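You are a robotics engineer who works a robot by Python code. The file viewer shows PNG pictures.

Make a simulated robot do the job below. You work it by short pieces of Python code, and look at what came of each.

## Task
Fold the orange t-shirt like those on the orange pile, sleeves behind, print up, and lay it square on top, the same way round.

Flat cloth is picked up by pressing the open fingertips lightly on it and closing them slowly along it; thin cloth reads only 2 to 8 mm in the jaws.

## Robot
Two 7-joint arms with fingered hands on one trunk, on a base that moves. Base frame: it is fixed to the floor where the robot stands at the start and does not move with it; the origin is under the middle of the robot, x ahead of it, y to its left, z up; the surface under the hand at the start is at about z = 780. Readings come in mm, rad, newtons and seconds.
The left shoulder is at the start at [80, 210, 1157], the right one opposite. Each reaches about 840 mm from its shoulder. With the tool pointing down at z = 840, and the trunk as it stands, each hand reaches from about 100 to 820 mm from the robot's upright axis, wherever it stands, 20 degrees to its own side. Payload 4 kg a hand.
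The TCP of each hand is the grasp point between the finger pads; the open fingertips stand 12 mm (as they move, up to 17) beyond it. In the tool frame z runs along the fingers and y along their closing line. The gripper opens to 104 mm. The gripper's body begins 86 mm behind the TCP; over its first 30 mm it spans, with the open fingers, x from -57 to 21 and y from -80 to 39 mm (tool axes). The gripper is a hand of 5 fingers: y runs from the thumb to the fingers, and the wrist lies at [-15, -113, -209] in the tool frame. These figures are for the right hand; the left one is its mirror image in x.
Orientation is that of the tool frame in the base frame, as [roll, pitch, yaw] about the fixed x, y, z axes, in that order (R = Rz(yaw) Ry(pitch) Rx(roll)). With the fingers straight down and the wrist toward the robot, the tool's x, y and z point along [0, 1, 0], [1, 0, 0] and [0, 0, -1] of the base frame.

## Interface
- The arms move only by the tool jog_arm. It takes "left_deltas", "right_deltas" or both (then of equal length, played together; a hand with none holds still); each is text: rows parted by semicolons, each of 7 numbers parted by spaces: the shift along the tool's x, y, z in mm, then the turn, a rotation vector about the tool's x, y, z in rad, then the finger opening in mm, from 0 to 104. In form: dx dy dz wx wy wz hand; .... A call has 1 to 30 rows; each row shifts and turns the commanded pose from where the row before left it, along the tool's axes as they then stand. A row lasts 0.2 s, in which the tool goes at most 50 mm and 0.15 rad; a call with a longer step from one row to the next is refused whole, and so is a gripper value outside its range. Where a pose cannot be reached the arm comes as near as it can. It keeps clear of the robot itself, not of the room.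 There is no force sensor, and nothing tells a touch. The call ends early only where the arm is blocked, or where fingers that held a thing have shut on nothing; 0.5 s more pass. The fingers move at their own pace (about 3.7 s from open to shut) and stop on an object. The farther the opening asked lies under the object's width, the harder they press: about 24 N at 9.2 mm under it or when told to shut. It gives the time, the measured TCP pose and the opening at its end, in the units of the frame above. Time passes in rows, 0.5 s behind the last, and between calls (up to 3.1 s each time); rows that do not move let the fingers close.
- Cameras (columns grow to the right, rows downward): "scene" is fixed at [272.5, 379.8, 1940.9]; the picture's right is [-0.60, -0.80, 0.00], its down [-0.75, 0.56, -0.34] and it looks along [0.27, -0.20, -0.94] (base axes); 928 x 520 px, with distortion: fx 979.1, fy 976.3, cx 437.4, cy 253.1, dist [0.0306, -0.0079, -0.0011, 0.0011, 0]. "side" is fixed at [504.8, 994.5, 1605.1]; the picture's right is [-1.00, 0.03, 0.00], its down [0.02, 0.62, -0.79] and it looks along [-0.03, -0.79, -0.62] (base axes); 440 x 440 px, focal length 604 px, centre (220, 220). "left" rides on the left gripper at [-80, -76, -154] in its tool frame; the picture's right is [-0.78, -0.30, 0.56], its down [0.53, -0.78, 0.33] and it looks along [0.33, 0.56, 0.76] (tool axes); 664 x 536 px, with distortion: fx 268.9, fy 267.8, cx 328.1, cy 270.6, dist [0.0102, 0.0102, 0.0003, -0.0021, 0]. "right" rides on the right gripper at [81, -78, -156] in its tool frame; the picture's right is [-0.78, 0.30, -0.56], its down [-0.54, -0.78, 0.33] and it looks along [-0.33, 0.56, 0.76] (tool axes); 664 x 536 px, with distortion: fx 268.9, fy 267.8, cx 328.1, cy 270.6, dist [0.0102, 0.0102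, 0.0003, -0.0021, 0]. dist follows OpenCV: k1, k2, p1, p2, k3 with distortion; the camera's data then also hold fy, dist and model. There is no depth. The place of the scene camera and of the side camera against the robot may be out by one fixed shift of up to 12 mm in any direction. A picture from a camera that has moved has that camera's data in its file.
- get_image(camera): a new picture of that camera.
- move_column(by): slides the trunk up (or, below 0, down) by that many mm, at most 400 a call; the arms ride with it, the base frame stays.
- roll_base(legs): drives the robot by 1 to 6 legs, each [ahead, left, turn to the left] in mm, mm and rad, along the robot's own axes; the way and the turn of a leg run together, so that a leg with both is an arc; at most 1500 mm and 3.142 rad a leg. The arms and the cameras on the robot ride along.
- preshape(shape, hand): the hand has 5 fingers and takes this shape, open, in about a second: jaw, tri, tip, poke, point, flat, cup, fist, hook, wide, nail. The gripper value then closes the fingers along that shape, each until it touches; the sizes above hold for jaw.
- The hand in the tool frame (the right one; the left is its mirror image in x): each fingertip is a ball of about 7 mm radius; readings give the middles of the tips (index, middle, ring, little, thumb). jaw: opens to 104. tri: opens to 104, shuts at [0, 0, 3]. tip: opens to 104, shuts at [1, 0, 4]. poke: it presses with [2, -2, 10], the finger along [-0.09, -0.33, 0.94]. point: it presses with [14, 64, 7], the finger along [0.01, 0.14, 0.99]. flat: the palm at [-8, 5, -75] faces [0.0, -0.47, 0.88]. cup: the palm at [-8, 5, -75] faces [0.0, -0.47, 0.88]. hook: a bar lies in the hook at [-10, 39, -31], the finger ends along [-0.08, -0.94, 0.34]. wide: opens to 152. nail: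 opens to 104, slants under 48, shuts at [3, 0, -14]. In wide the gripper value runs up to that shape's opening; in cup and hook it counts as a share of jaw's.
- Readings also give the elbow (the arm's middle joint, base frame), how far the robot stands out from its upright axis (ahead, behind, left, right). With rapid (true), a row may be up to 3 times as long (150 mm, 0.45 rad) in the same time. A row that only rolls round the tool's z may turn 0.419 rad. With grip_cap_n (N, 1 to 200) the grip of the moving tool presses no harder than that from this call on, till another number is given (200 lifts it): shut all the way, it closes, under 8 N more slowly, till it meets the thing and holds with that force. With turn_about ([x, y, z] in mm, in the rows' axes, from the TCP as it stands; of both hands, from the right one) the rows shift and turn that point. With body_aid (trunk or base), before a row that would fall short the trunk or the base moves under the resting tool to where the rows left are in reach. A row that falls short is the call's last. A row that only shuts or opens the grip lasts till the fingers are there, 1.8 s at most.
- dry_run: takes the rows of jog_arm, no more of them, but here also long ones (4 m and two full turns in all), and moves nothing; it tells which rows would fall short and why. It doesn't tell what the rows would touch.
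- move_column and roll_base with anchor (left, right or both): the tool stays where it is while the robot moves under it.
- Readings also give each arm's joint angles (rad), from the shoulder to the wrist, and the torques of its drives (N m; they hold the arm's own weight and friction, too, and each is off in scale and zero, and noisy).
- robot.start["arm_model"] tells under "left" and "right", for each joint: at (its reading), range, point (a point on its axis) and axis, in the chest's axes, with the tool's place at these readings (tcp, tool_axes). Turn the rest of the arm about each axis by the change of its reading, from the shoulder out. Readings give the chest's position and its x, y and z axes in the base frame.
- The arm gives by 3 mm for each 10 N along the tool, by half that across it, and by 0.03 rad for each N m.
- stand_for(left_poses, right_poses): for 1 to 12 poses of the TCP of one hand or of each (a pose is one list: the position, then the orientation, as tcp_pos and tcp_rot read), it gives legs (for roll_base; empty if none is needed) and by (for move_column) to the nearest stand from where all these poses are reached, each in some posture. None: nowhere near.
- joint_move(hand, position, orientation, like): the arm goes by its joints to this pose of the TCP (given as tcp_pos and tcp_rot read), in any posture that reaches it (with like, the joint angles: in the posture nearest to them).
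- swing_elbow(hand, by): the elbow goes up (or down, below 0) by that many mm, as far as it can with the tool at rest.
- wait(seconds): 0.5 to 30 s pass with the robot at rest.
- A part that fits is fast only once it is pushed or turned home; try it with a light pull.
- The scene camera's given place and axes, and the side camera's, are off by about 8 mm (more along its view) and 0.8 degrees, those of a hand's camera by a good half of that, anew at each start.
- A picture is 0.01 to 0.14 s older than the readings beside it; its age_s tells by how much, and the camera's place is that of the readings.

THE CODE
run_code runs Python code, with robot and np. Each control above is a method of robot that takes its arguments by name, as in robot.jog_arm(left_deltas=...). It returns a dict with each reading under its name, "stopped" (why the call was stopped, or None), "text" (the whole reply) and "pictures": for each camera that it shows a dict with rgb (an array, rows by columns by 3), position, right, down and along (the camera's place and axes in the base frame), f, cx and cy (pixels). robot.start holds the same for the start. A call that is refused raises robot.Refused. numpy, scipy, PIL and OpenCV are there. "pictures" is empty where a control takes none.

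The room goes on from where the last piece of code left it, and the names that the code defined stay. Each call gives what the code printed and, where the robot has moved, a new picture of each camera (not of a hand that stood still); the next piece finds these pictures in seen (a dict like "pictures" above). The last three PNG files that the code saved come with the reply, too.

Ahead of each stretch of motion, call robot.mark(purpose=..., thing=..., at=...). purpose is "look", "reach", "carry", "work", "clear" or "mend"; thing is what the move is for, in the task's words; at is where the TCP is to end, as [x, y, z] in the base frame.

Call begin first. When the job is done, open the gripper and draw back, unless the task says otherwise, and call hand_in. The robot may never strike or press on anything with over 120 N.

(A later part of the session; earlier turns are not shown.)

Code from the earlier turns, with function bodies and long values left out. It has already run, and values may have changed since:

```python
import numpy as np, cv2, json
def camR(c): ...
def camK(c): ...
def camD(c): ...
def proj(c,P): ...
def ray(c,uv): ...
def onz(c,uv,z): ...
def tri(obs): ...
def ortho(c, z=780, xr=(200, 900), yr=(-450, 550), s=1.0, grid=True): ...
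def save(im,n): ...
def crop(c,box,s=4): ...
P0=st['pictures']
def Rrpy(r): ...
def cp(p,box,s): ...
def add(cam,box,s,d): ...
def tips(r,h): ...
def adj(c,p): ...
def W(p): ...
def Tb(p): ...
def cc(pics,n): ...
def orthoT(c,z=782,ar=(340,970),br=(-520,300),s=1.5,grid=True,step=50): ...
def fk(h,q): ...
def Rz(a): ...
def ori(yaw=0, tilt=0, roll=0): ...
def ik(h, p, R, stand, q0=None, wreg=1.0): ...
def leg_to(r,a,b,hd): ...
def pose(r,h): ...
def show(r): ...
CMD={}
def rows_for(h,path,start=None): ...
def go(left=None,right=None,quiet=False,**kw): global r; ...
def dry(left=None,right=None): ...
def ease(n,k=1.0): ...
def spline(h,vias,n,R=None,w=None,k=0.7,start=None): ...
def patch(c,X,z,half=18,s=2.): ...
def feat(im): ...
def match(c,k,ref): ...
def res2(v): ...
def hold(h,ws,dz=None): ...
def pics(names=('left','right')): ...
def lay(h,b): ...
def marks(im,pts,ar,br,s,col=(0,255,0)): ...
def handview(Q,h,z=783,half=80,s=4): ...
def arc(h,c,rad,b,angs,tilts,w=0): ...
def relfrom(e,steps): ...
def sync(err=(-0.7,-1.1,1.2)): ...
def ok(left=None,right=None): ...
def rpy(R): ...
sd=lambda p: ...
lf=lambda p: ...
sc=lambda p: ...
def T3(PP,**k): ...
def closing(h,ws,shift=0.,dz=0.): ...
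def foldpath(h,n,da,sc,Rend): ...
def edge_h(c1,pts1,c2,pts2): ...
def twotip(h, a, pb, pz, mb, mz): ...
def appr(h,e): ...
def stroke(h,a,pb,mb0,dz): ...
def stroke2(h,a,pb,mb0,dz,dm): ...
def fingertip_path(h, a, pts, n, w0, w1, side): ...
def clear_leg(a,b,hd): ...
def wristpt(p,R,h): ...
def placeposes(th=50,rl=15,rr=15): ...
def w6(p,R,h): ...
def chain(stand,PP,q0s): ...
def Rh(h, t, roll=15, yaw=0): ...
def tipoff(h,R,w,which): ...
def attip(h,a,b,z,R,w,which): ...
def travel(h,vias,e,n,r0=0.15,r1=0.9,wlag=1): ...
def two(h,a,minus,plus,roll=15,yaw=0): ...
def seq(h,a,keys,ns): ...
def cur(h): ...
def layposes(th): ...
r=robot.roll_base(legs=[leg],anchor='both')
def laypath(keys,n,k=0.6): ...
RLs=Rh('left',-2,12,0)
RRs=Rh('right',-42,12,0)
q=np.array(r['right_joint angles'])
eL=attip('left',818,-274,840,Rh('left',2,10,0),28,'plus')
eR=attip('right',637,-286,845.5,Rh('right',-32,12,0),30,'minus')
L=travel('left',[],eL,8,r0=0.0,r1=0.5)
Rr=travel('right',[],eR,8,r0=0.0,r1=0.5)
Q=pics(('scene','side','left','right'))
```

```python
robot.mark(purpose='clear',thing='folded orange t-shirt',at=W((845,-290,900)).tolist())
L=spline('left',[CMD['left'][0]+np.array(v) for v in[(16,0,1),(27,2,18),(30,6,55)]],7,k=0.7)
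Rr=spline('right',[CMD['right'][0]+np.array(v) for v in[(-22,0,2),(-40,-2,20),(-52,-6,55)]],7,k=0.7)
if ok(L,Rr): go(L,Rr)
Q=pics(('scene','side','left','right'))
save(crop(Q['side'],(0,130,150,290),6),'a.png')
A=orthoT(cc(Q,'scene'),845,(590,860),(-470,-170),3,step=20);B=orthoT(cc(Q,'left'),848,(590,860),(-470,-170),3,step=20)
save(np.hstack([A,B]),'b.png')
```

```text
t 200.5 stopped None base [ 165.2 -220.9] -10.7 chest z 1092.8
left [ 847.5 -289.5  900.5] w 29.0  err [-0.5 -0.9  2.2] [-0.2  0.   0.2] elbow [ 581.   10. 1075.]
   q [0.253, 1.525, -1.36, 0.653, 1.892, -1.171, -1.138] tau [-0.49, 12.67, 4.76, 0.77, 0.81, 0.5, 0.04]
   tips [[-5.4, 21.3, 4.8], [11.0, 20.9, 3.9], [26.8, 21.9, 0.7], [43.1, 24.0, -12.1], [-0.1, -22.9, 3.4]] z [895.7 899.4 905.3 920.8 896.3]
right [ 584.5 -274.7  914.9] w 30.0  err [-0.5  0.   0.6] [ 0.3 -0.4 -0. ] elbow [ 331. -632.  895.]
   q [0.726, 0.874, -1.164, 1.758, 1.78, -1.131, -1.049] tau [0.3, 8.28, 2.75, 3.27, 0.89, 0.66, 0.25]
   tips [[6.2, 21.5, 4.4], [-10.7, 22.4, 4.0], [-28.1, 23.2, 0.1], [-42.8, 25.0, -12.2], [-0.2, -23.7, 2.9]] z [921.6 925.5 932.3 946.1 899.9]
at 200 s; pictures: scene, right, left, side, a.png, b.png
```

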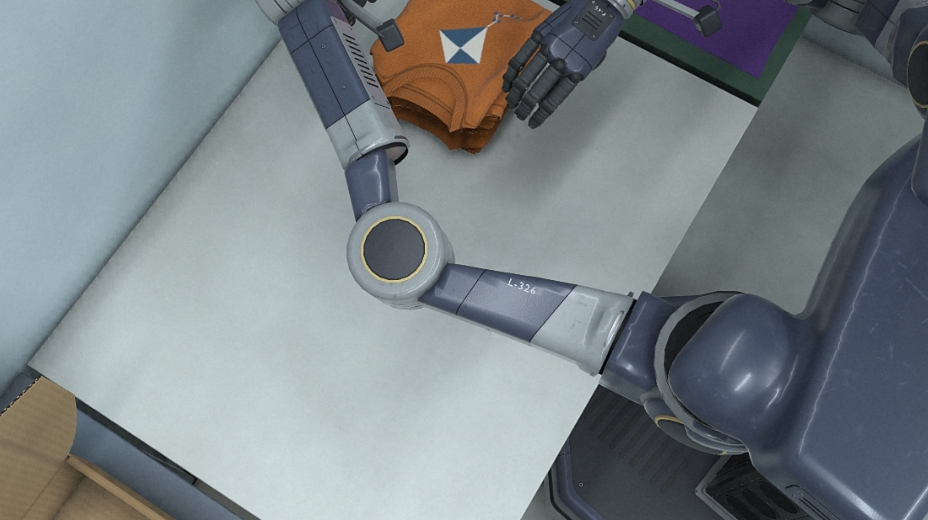

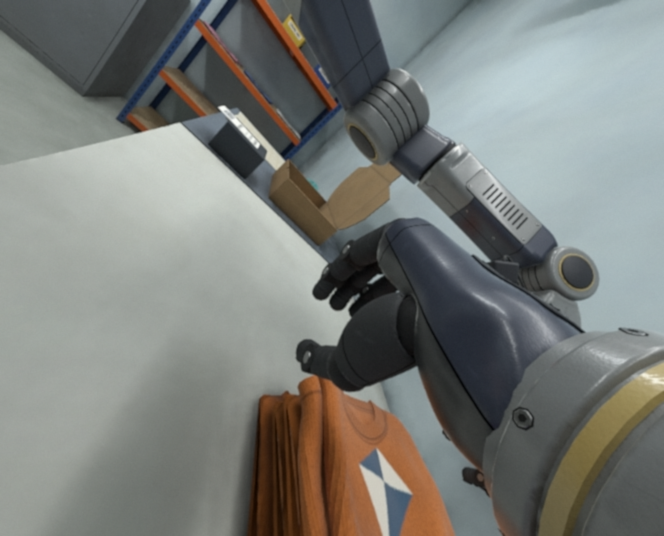

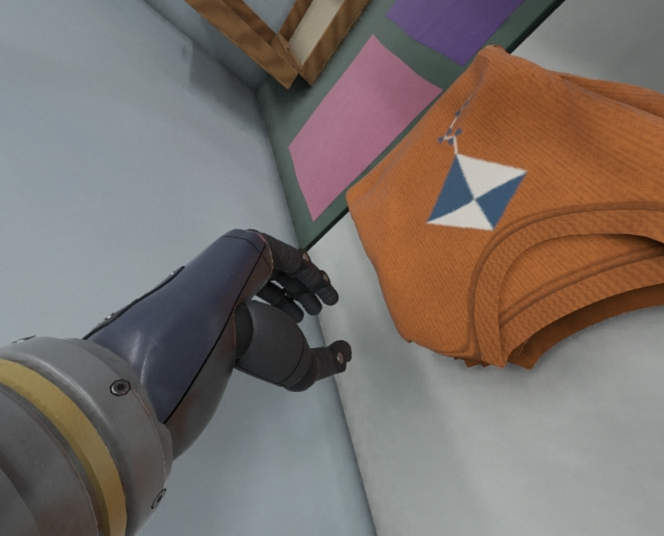

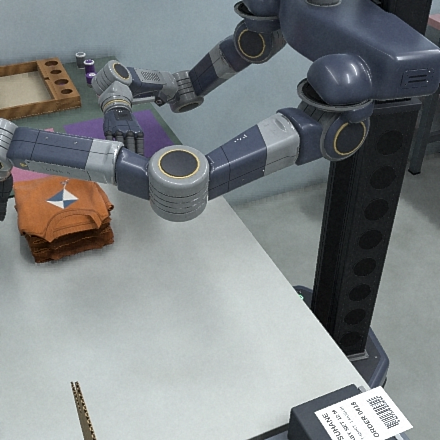

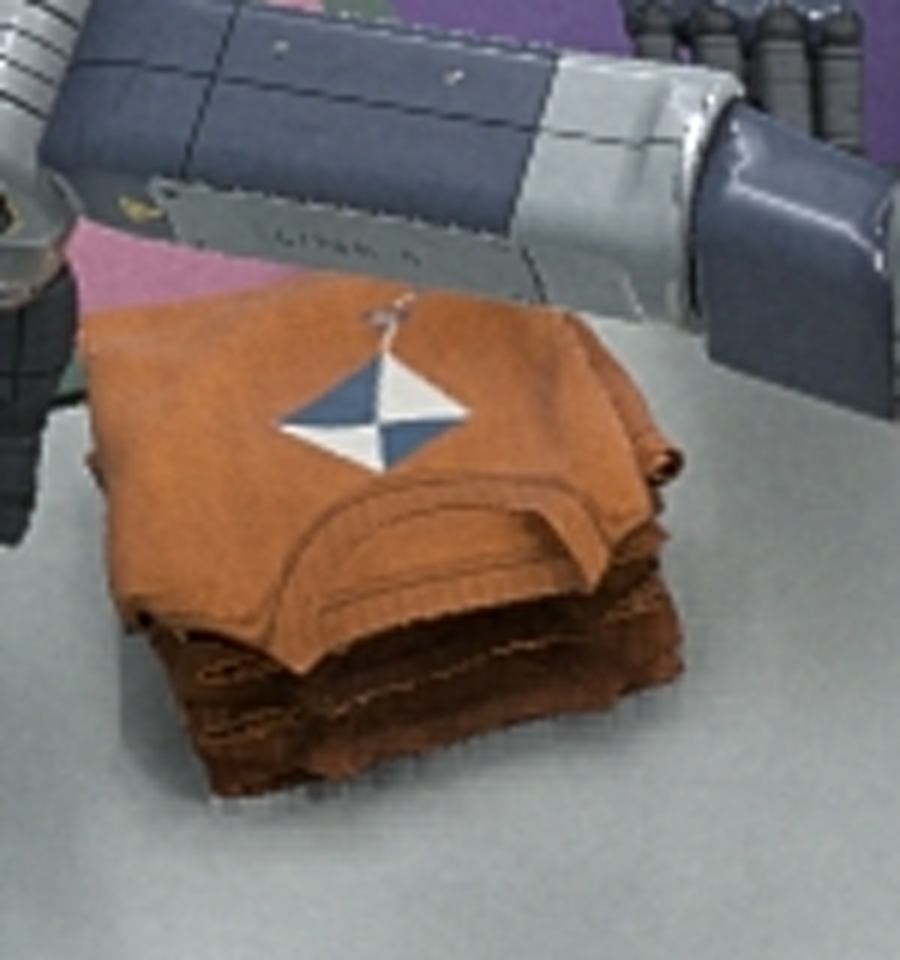

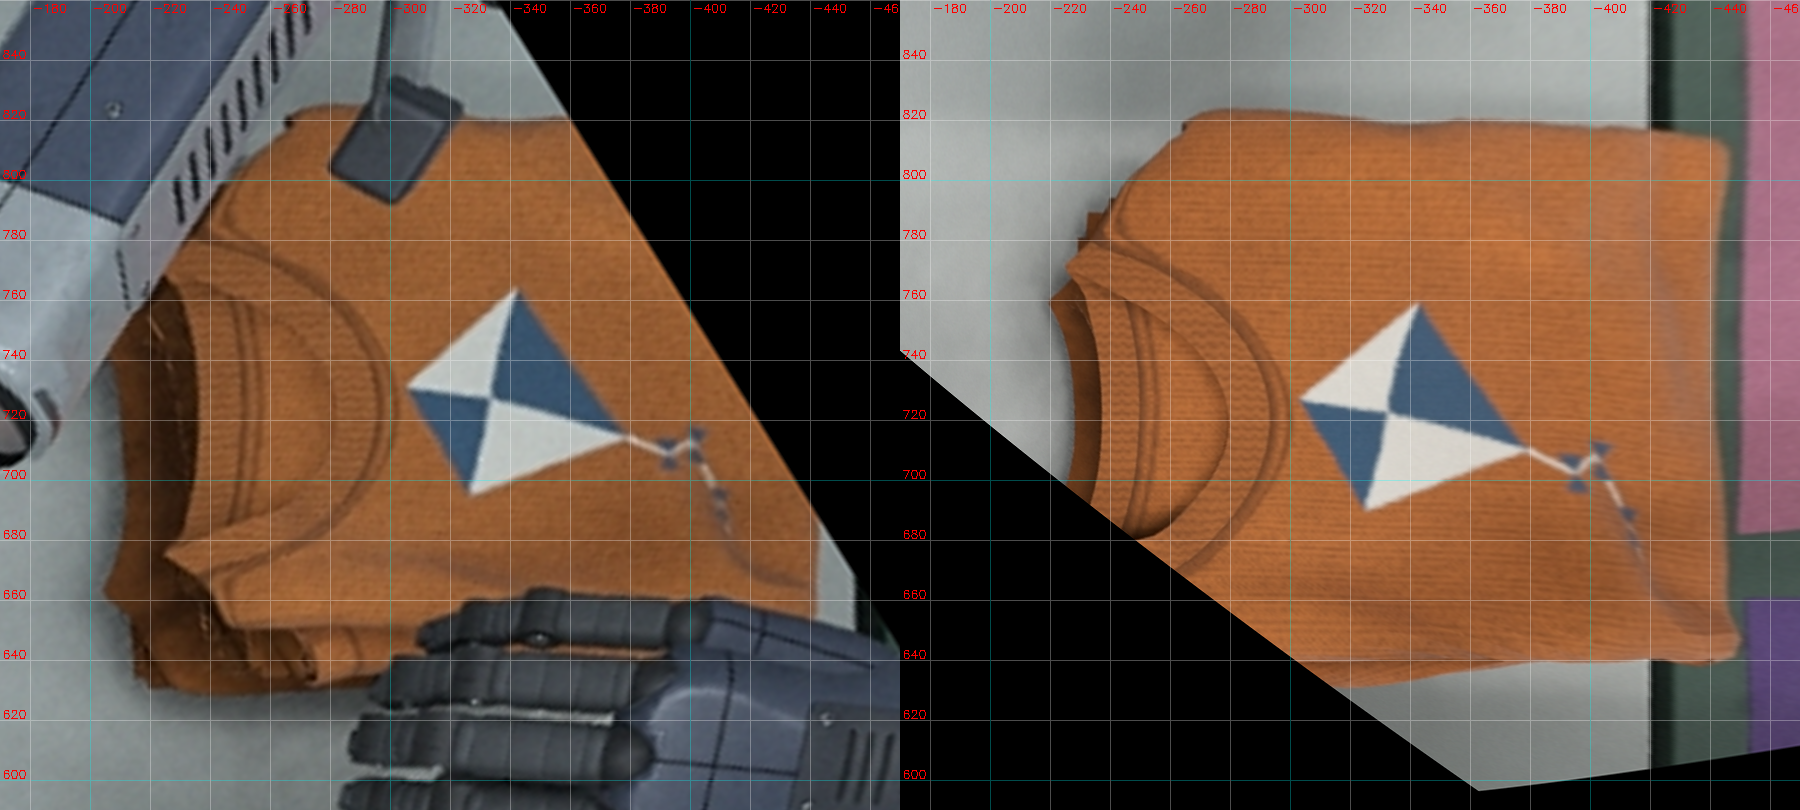

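```python
A=orthoT(cc(Q,'side'),846,(590,860),(-470,-170),3,step=20);B=orthoT(cc(Q,'side'),800,(590,860),(-470,-170),3,step=20);C=orthoT(cc(P0,'side'),800,(590,860),(-470,-170),3,step=20)
save(A,'a.png');save(np.hstack([B,C]),'b.png')
save(crop(Q['left'],(330,170,560,390),4),'c.png')
print(Tb(cc(Q,'left')['position']))
T3(Q,farsh=[('side',(122/6,130+603/6)),('left',(404,339))],fartip=[('side',(304/6,130+674/6)),('left',(502,368))],
 nearhem=[('side',(682/6,130+460/6)),('right',(300,382)),('scene',(504,116))],
 farfold=[('side',(82/6,130+322/6)),('left',(346,196))],kitefar=[('side',(278/6,130+428/6)),('left',(426,223)),('scene',(439,31))])
```

```text
[ 731.988 -202.866 1041.784]
farsh [ 821. -267.  850.] [0.3, 0.3]
fartip [ 773. -226.  836.] [1.0, 1.0]
nearhem [ 629. -273.  852.] [2.8, 2.0, 3.1]
farfold [ 808. -427.  858.] [0.5, 0.5]
kitefar [ 757. -332.  861.] [1.4, 1.1, 0.6]
at 200 s; pictures: a.png, b.png, c.png
```

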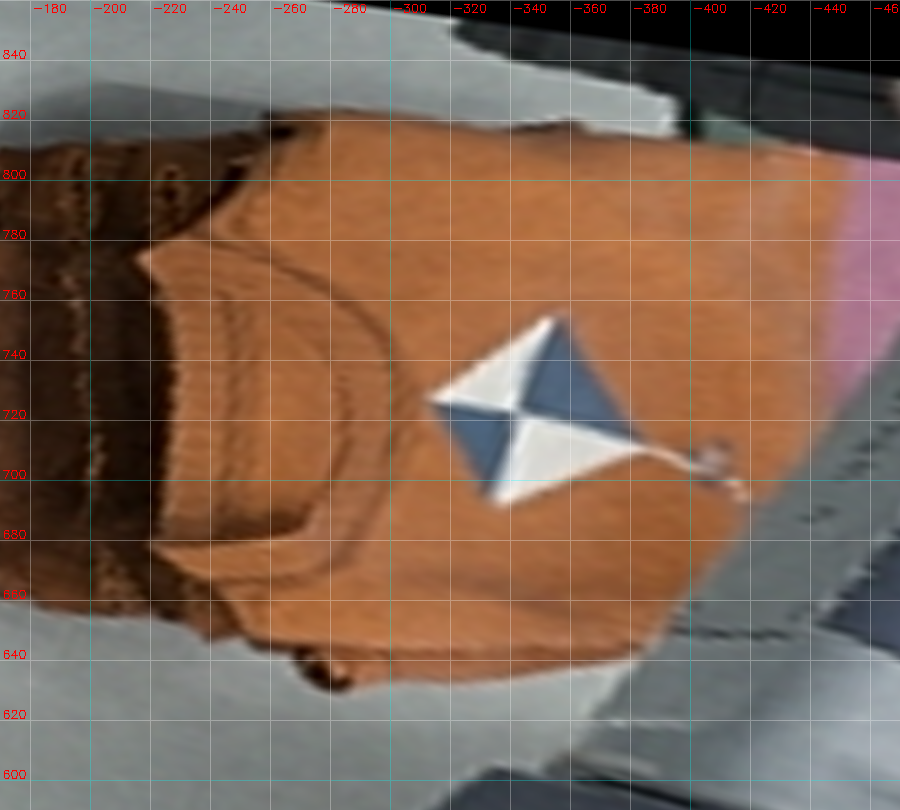

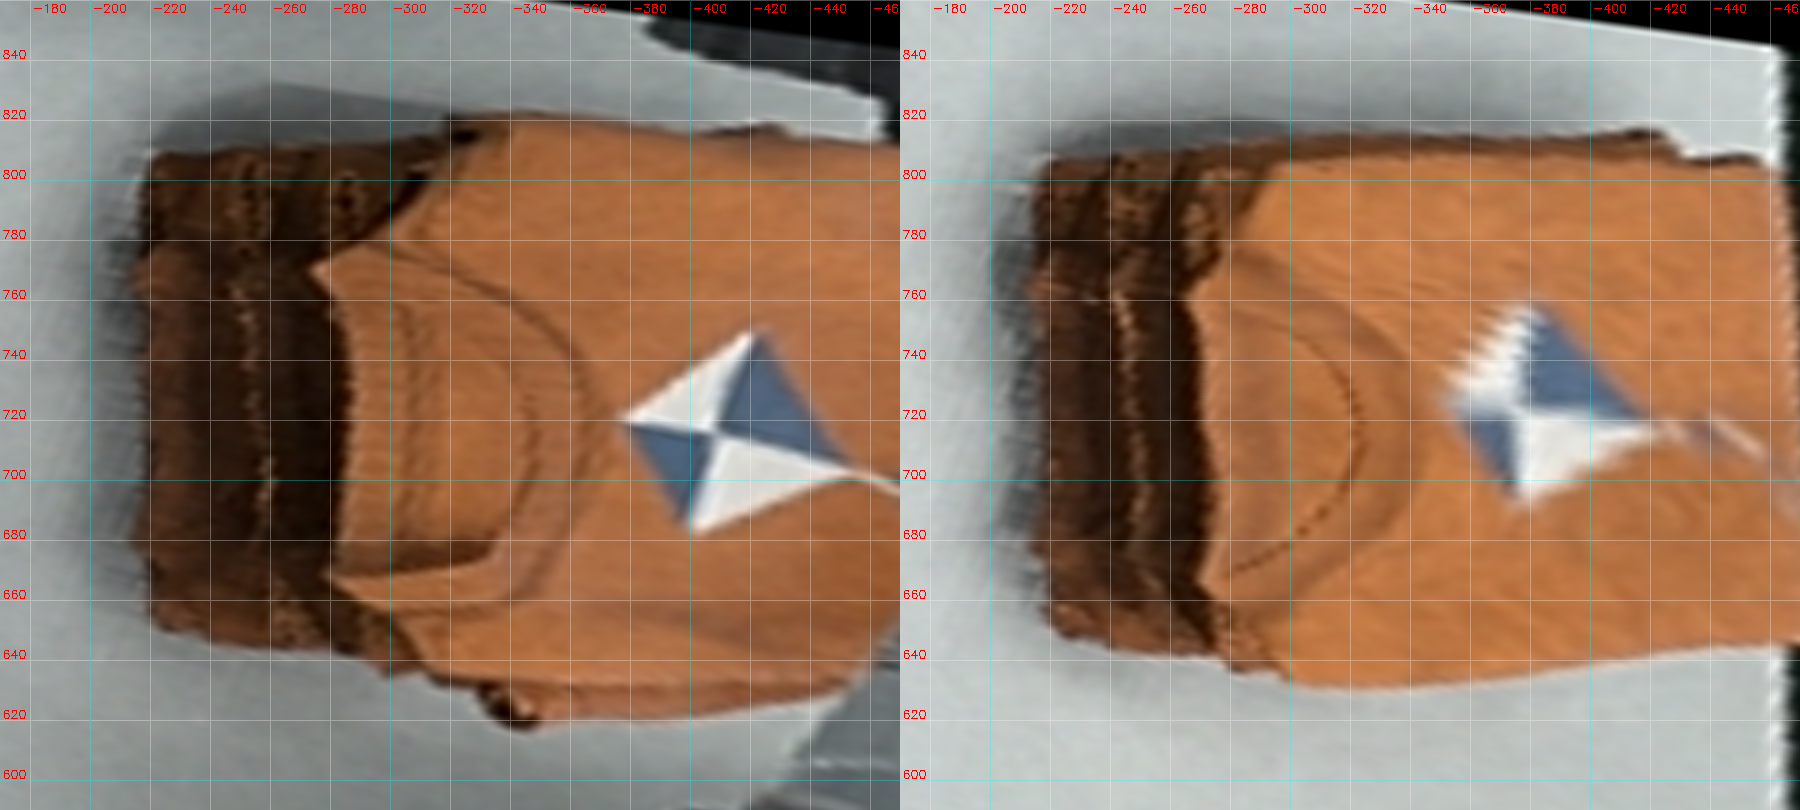

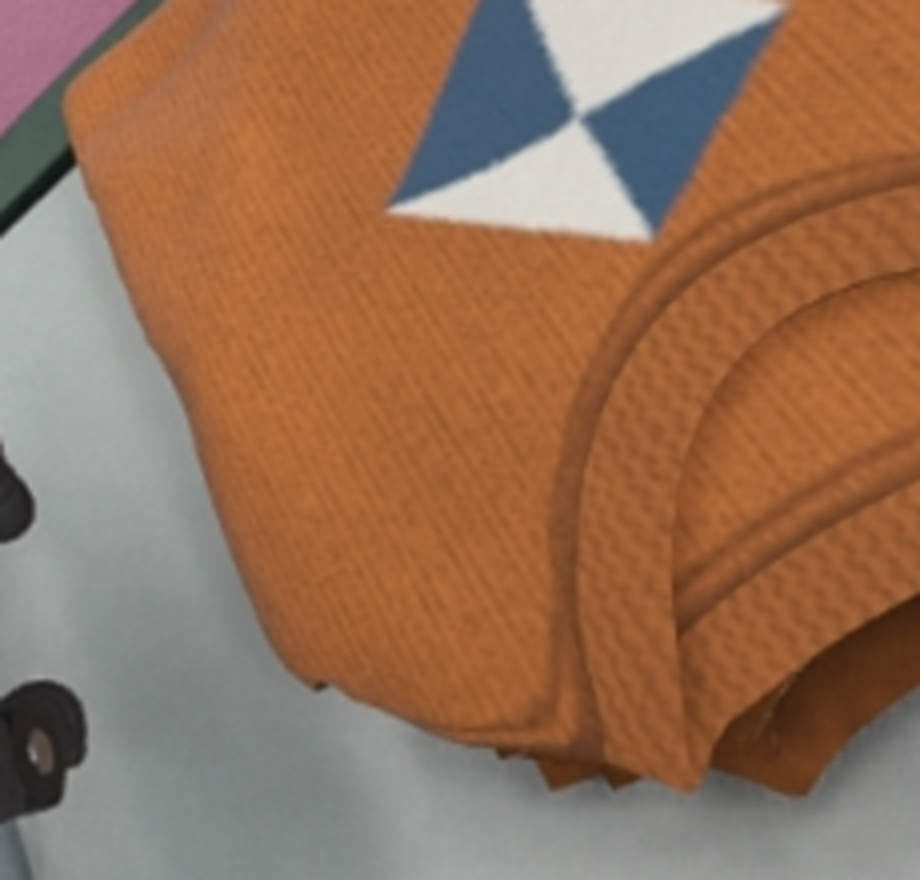

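```python
Rn=Rh('left',2,8,0)
e0=attip('left',838,-279,849,Rn,28,'plus');e1=attip('left',814.5,-279,848.5,Rn,28,'plus')
robot.mark(purpose='work',thing='folded orange t-shirt (square its far side)',at=W(e1[0]).tolist())
L=spline('left',[(844,e0[0][1],870),e0[0]+np.array([0,0,1]),e1[0]],10,R=Rn,k=0.8)
if ok(L,None): go(L,None)
Q=pics(('scene','side','left'))
save(crop(Q['side'],(0,130,150,290),6),'a.png')
A=orthoT(cc(Q,'scene'),845,(590,860),(-470,-170),3,step=20);B=orthoT(cc(Q,'side'),846,(590,860),(-470,-170),3,step=20)
save(np.hstack([A,B]),'b.png')
```

```text
t 202.9 stopped None base [ 165.2 -220.9] -10.7 chest z 1093.0
left [ 813.7 -300.5  853.2] w 28.8  err [-0.8 -1.   1.4] [-0.   0.1  0.3] elbow [ 576.   27. 1052.]
   q [0.309, 1.445, -1.433, 0.822, 1.874, -1.073, -1.047] tau [-0.72, 11.82, 5.64, 1.06, 0.79, 0.26, 0.05]
   tips [[-5.4, 21.3, 4.8], [11.0, 20.9, 3.9], [26.8, 21.9, 0.7], [43.1, 24.0, -12.1], [-0.1, -22.9, 3.4]] z [848.5 851.6 857.  872.  849. ]
right [ 584.7 -274.5  914.6] w 30.0  err [-0.3  0.2  0.3] [ 0.3 -0.4 -0. ] elbow [ 331. -632.  894.]
   q [0.726, 0.874, -1.166, 1.758, 1.78, -1.129, -1.049] tau [0.53, 8.04, 2.78, 3.41, 0.97, 0.56, 0.21]
   tips [[6.2, 21.5, 4.4], [-10.7, 22.4, 4.0], [-28.1, 23.2, 0.1], [-42.8, 25.0, -12.2], [-0.2, -23.7, 2.9]] z [921.3 925.2 932.  945.8 899.6]
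at 203 s; pictures: scene, left, side, a.png, b.png
```

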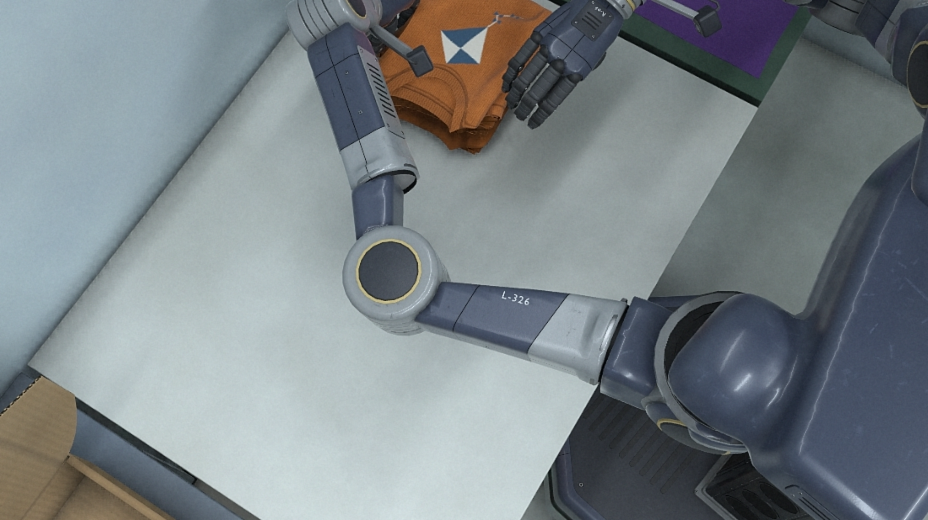

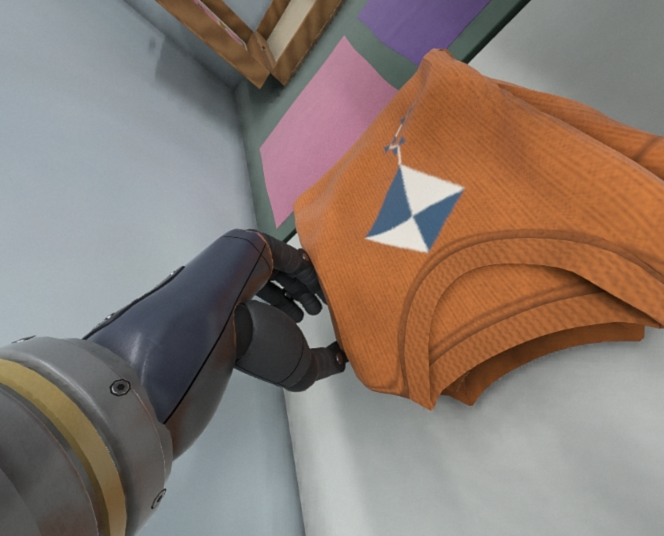

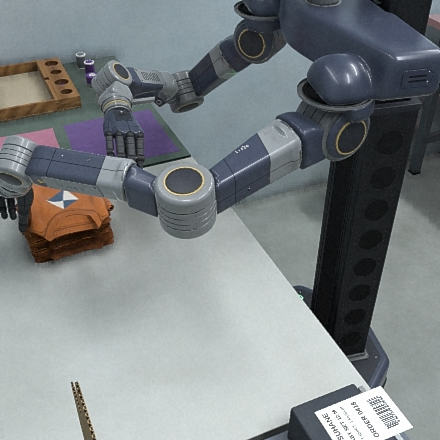

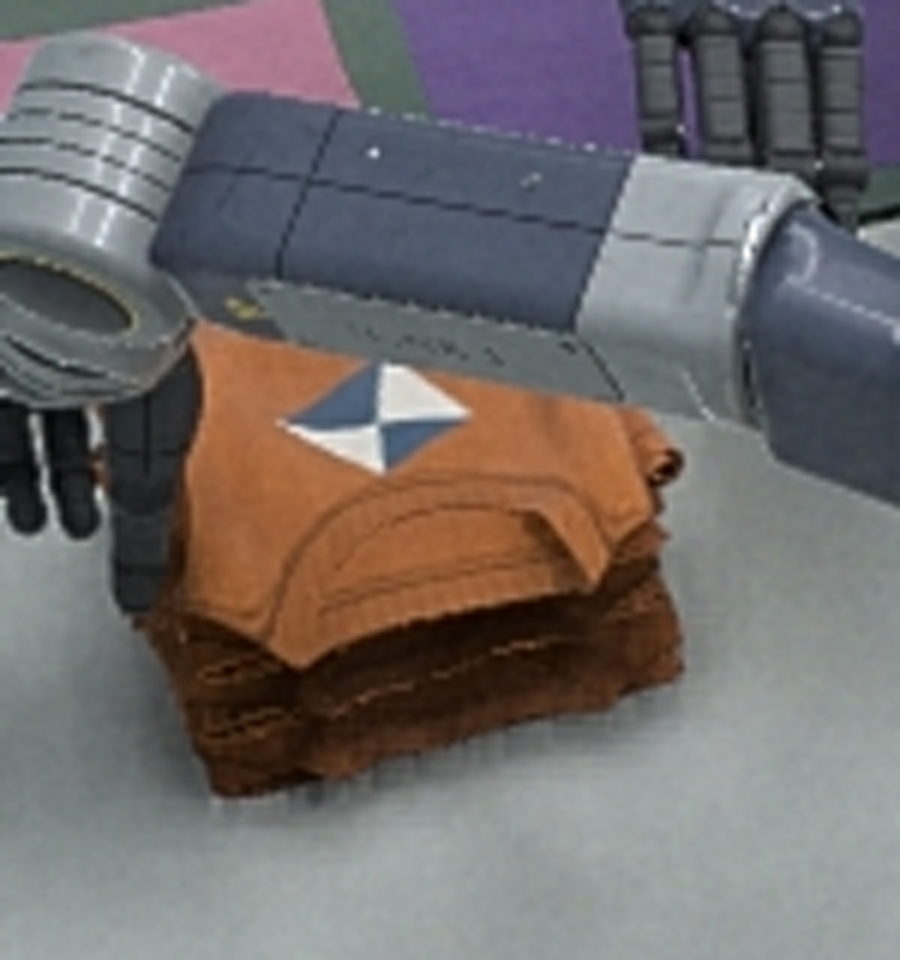

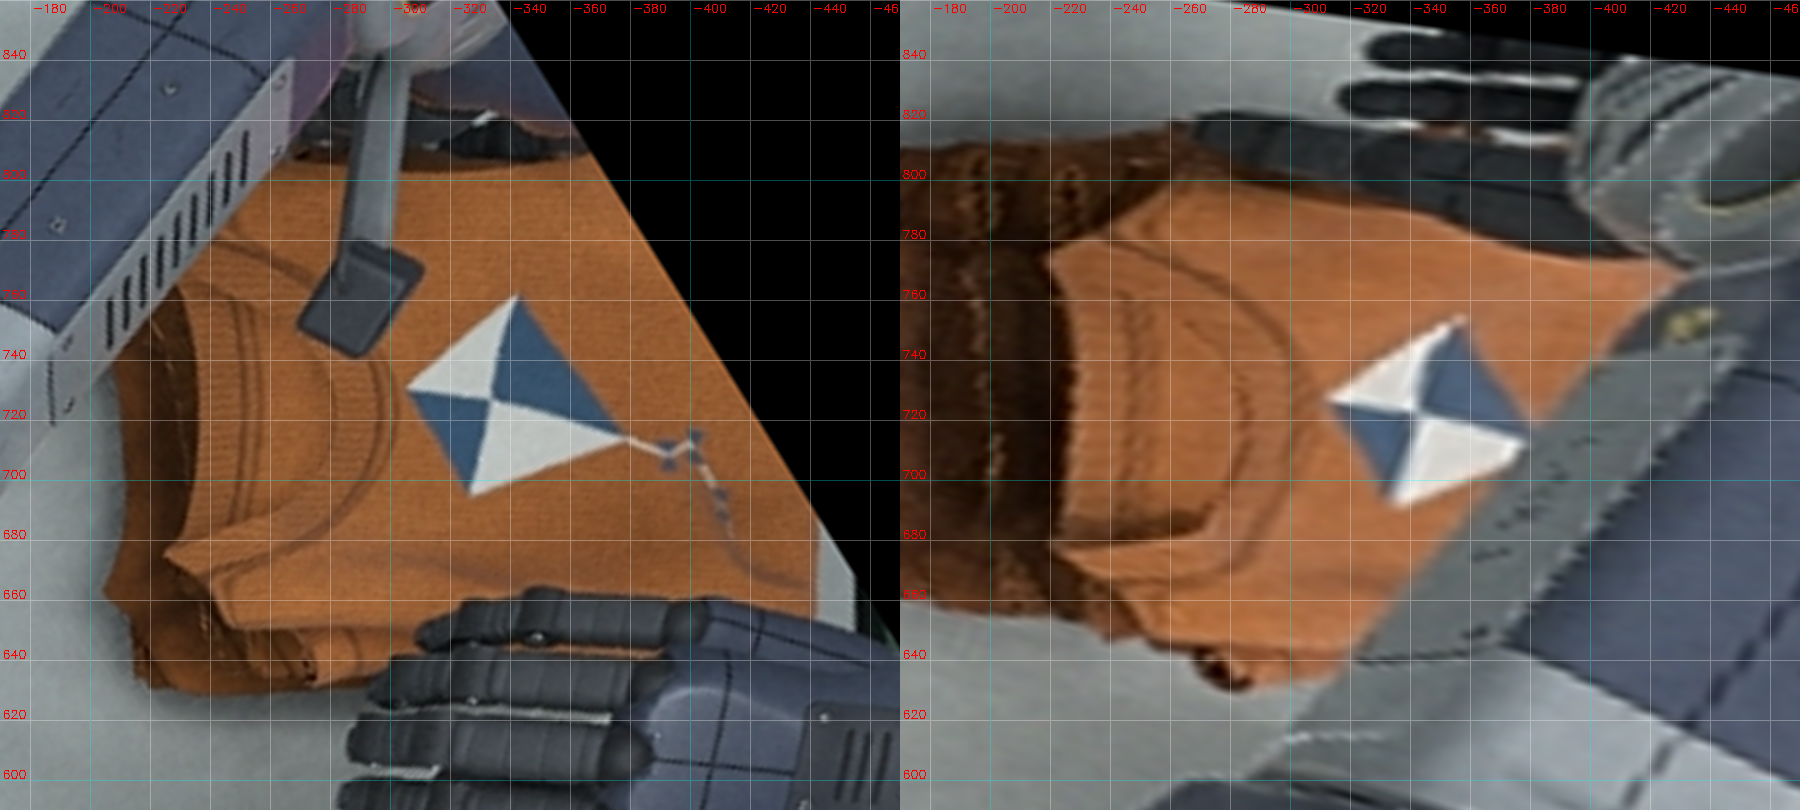

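```python
robot.mark(purpose='work',thing='folded orange t-shirt (tuck its far side)',at=W(CMD['left'][0]+np.array([-9,0,-2])).tolist())
L=relfrom(CMD['left'],[(-3,0,-1,28),(-6.5,0,-2,28),(-9,0,-2.5,28),(-9,0,-2.5,28),(-5,0,-3,28),(6,0,-3,28),(19,0,-1,28),(29,1,10,28),(33,4,30,28),(34,8,46,28)])
if ok(L,None): go(L,None)
Q=pics(('scene','side','left'))
save(crop(Q['side'],(0,130,150,290),6),'a.png')
A=orthoT(cc(Q,'left'),850,(590,860),(-470,-170),3,step=20);B=orthoT(cc(Q,'side'),846,(590,860),(-470,-170),3,step=20)
save(np.hstack([A,B]),'b.png')
```

```text
t 205.7 stopped None base [ 165.2 -220.9] -10.7 chest z 1091.4
left [ 847.7 -293.   899.1] w 29.5  err [-0.8 -1.4  1.3] [-0.   0.1  0.3] elbow [ 583.   -2. 1080.]
   q [0.213, 1.545, -1.391, 0.576, 1.95, -1.201, -1.157] tau [-0.05, 12.36, 4.16, 0.98, 0.77, 0.47, 0.04]
   tips [[-5.4, 21.3, 4.8], [11.0, 20.9, 3.9], [26.8, 21.9, 0.7], [43.1, 24.0, -12.1], [-0.1, -22.9, 3.4]] z [894.4 897.5 902.9 917.9 894.9]
right [ 584.6 -274.5  914.7] w 30.0  err [-0.4  0.2  0.4] [ 0.3 -0.4 -0. ] elbow [ 331. -632.  894.]
   q [0.724, 0.878, -1.162, 1.759, 1.782, -1.131, -1.045] tau [0.58, 7.54, 2.72, 3.4, 0.93, 0.57, 0.21]
   tips [[6.2, 21.5, 4.4], [-10.7, 22.4, 4.0], [-28.1, 23.2, 0.1], [-42.8, 25.0, -12.2], [-0.2, -23.7, 2.9]] z [921.4 925.3 932.1 945.9 899.7]
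at 206 s; pictures: scene, left, side, a.png, b.png
```

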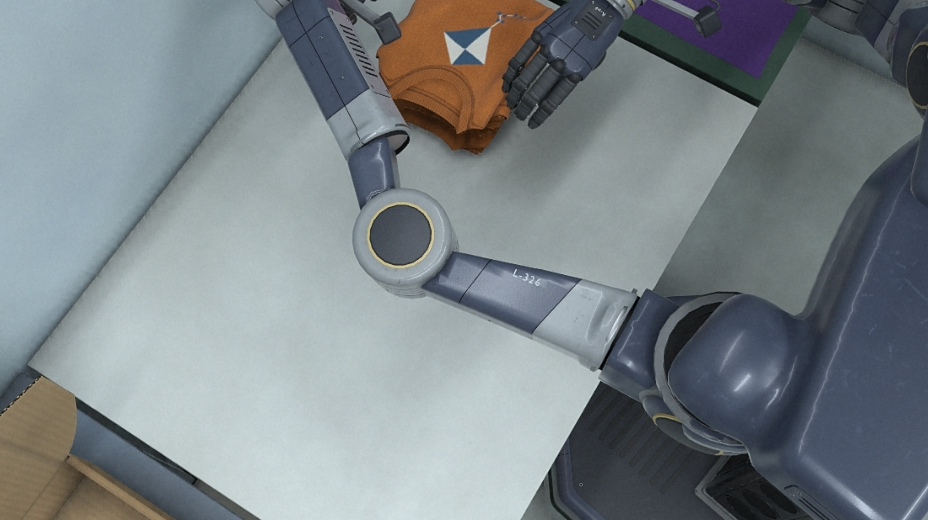

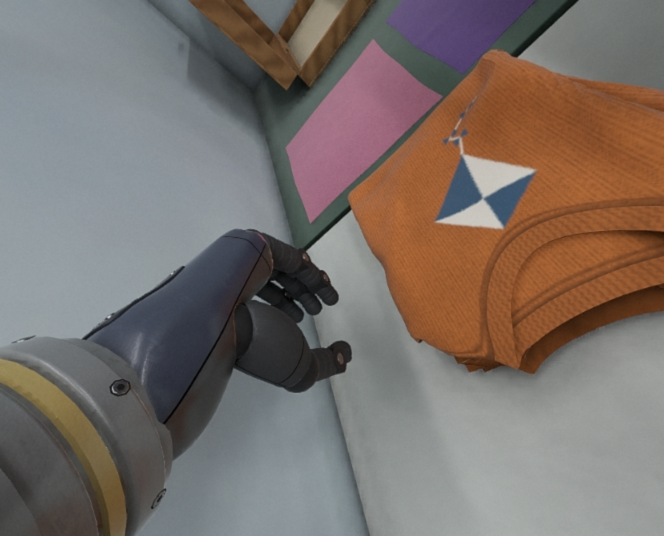

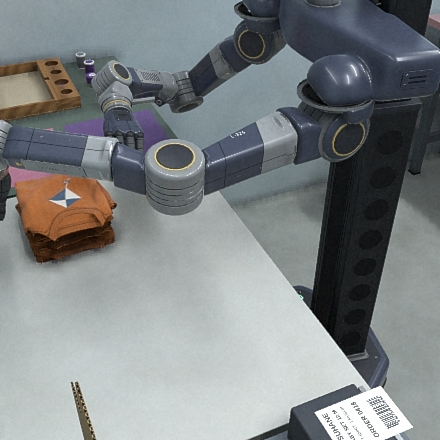

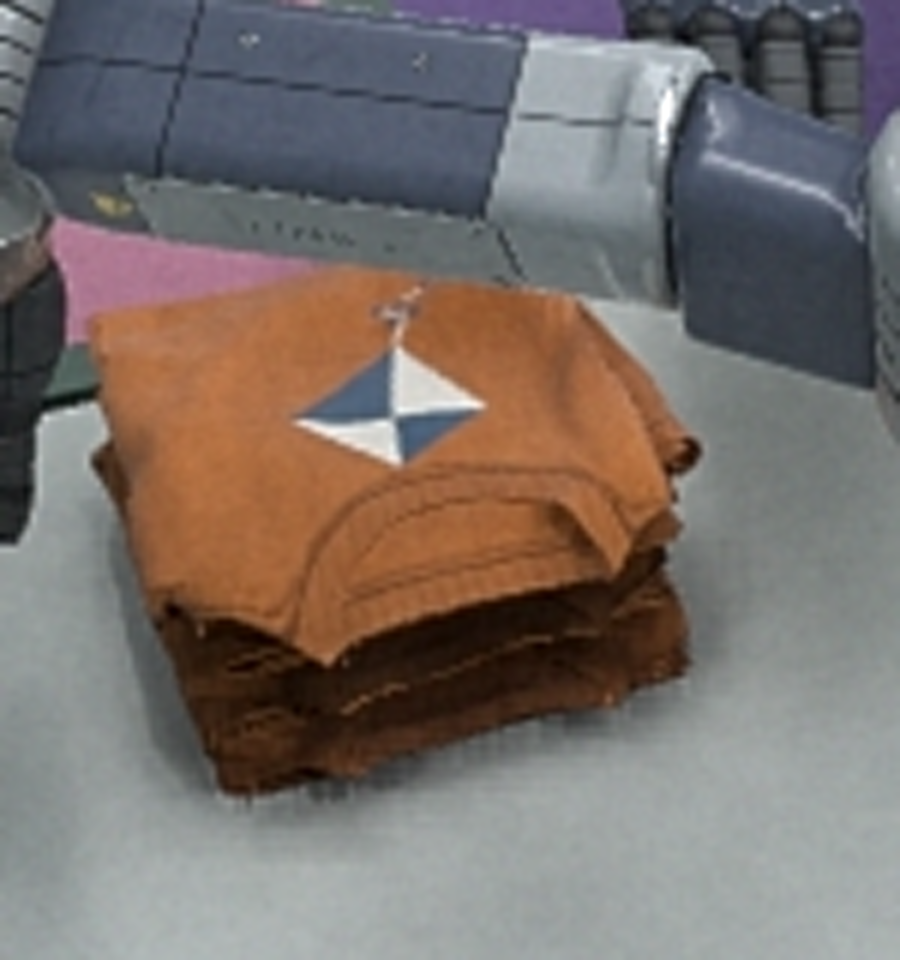

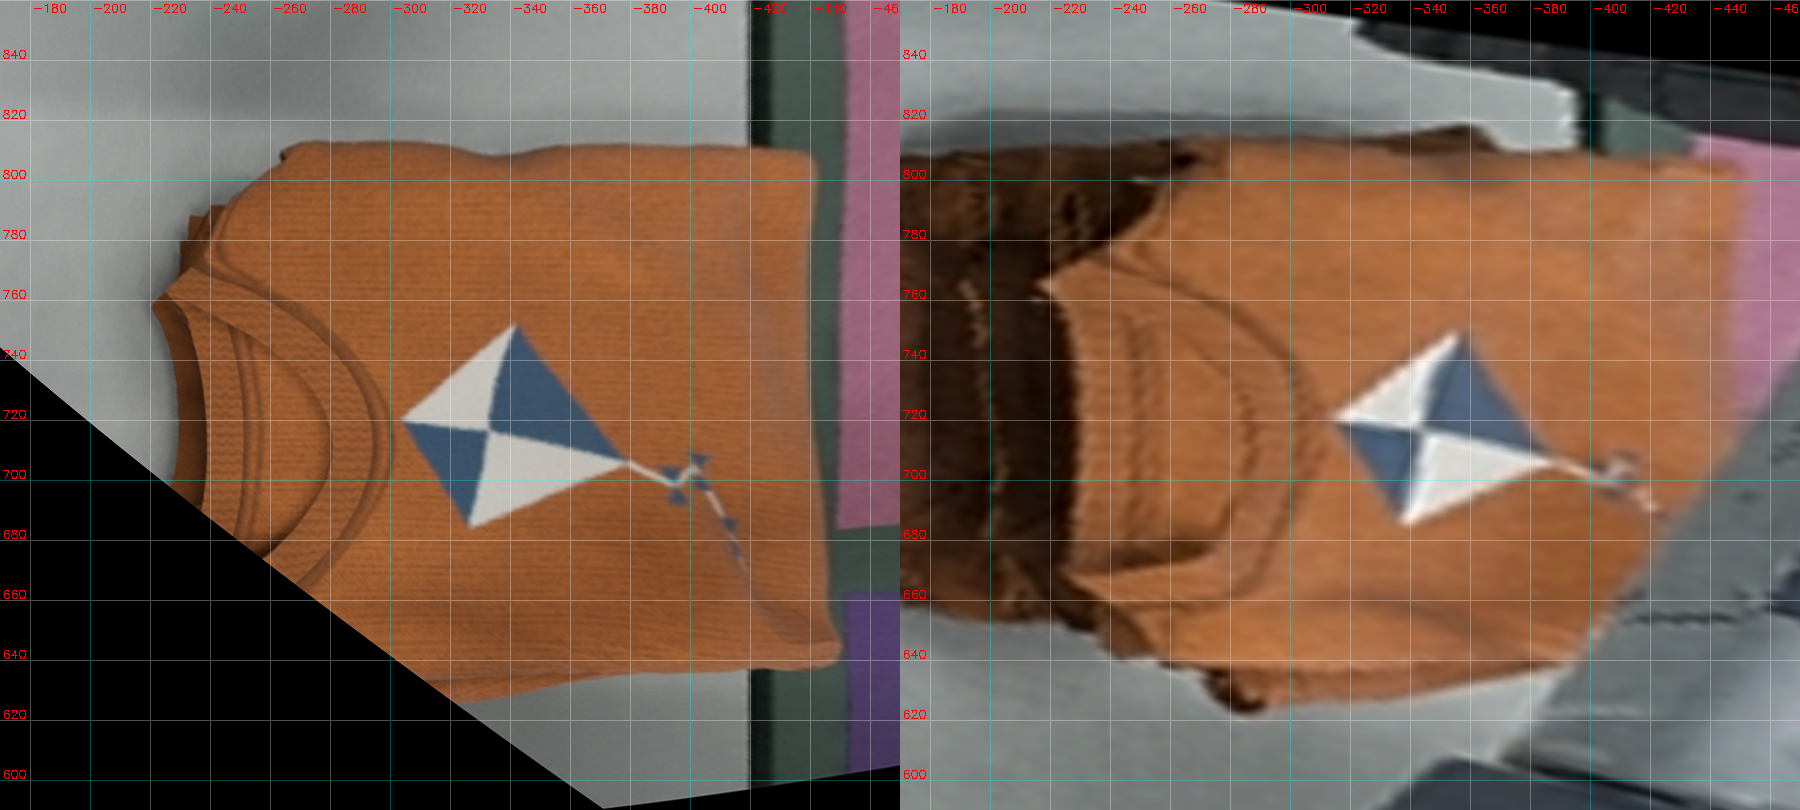

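```python
Rn=Rh('left',2,8,0);Rq=Rh('right',-30,12,0)
l0=attip('left',832,-280,846,Rn,28,'plus');l1=attip('left',818,-280,845,Rn,28,'plus')
r0=attip('right',610,-292,849,Rq,30,'minus');r1=attip('right',642,-292,848,Rq,30,'minus')
robot.mark(purpose='work',thing='folded orange t-shirt (tuck its near hem corner)',at=W(r1[0]).tolist())
L=spline('left',[(842,l0[0][1],868),l0[0],l1[0]],8,R=Rn,k=0.8);L+=[L[-1]]*5
Rr=spline('right',[(596,r0[0][1],882),r0[0],r1[0]],12,R=Rq,k=0.8);Rr+=[Rr[-1]]
if ok(L,Rr): go(L,Rr)
Q=pics(('scene','side','left','right'))
save(crop(Q['side'],(0,130,150,290),6),'a.png')
save(np.hstack([crop(Q['left'],(330,130,660,430),3),crop(Q['right'],(200,236,500,536),3)]),'c.png')
```

```text
t 208.8 stopped None base [ 165.2 -220.9] -10.7 chest z 1092.4
left [ 816.3 -302.   849.2] w 29.5  err [-1.7 -1.4  0.9] [-0.   0.1  0.3] elbow [ 577.   22. 1049.]
   q [0.295, 1.435, -1.422, 0.798, 1.868, -1.075, -1.059] tau [-0.18, 12.03, 5.66, 1.07, 0.67, 0.48, 0.02]
   tips [[-5.4, 21.3, 4.8], [11.0, 20.9, 3.9], [26.8, 21.9, 0.7], [43.1, 24.0, -12.1], [-0.1, -22.9, 3.4]] z [844.5 847.6 853.  868.  845. ]
right [ 641.6 -274.   862.1] w 32.4  err [-0.4  0.2  0.9] [-0.1 -0.3  0. ] elbow [ 358. -616.  898.]
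   q [0.588, 0.894, -1.159, 1.477, 1.805, -1.112, -1.248] tau [0.69, 8.85, 2.83, 3.52, 0.71, 0.38, 0.1]
   tips [[6.2, 21.5, 4.4], [-10.7, 22.4, 4.0], [-28.1, 23.2, 0.1], [-42.8, 25.0, -12.2], [-1.0, -23.5, 1.8]] z [867.9 871.9 878.8 892.9 849. ]
at 209 s; pictures: scene, right, left, side, a.png, c.png
```

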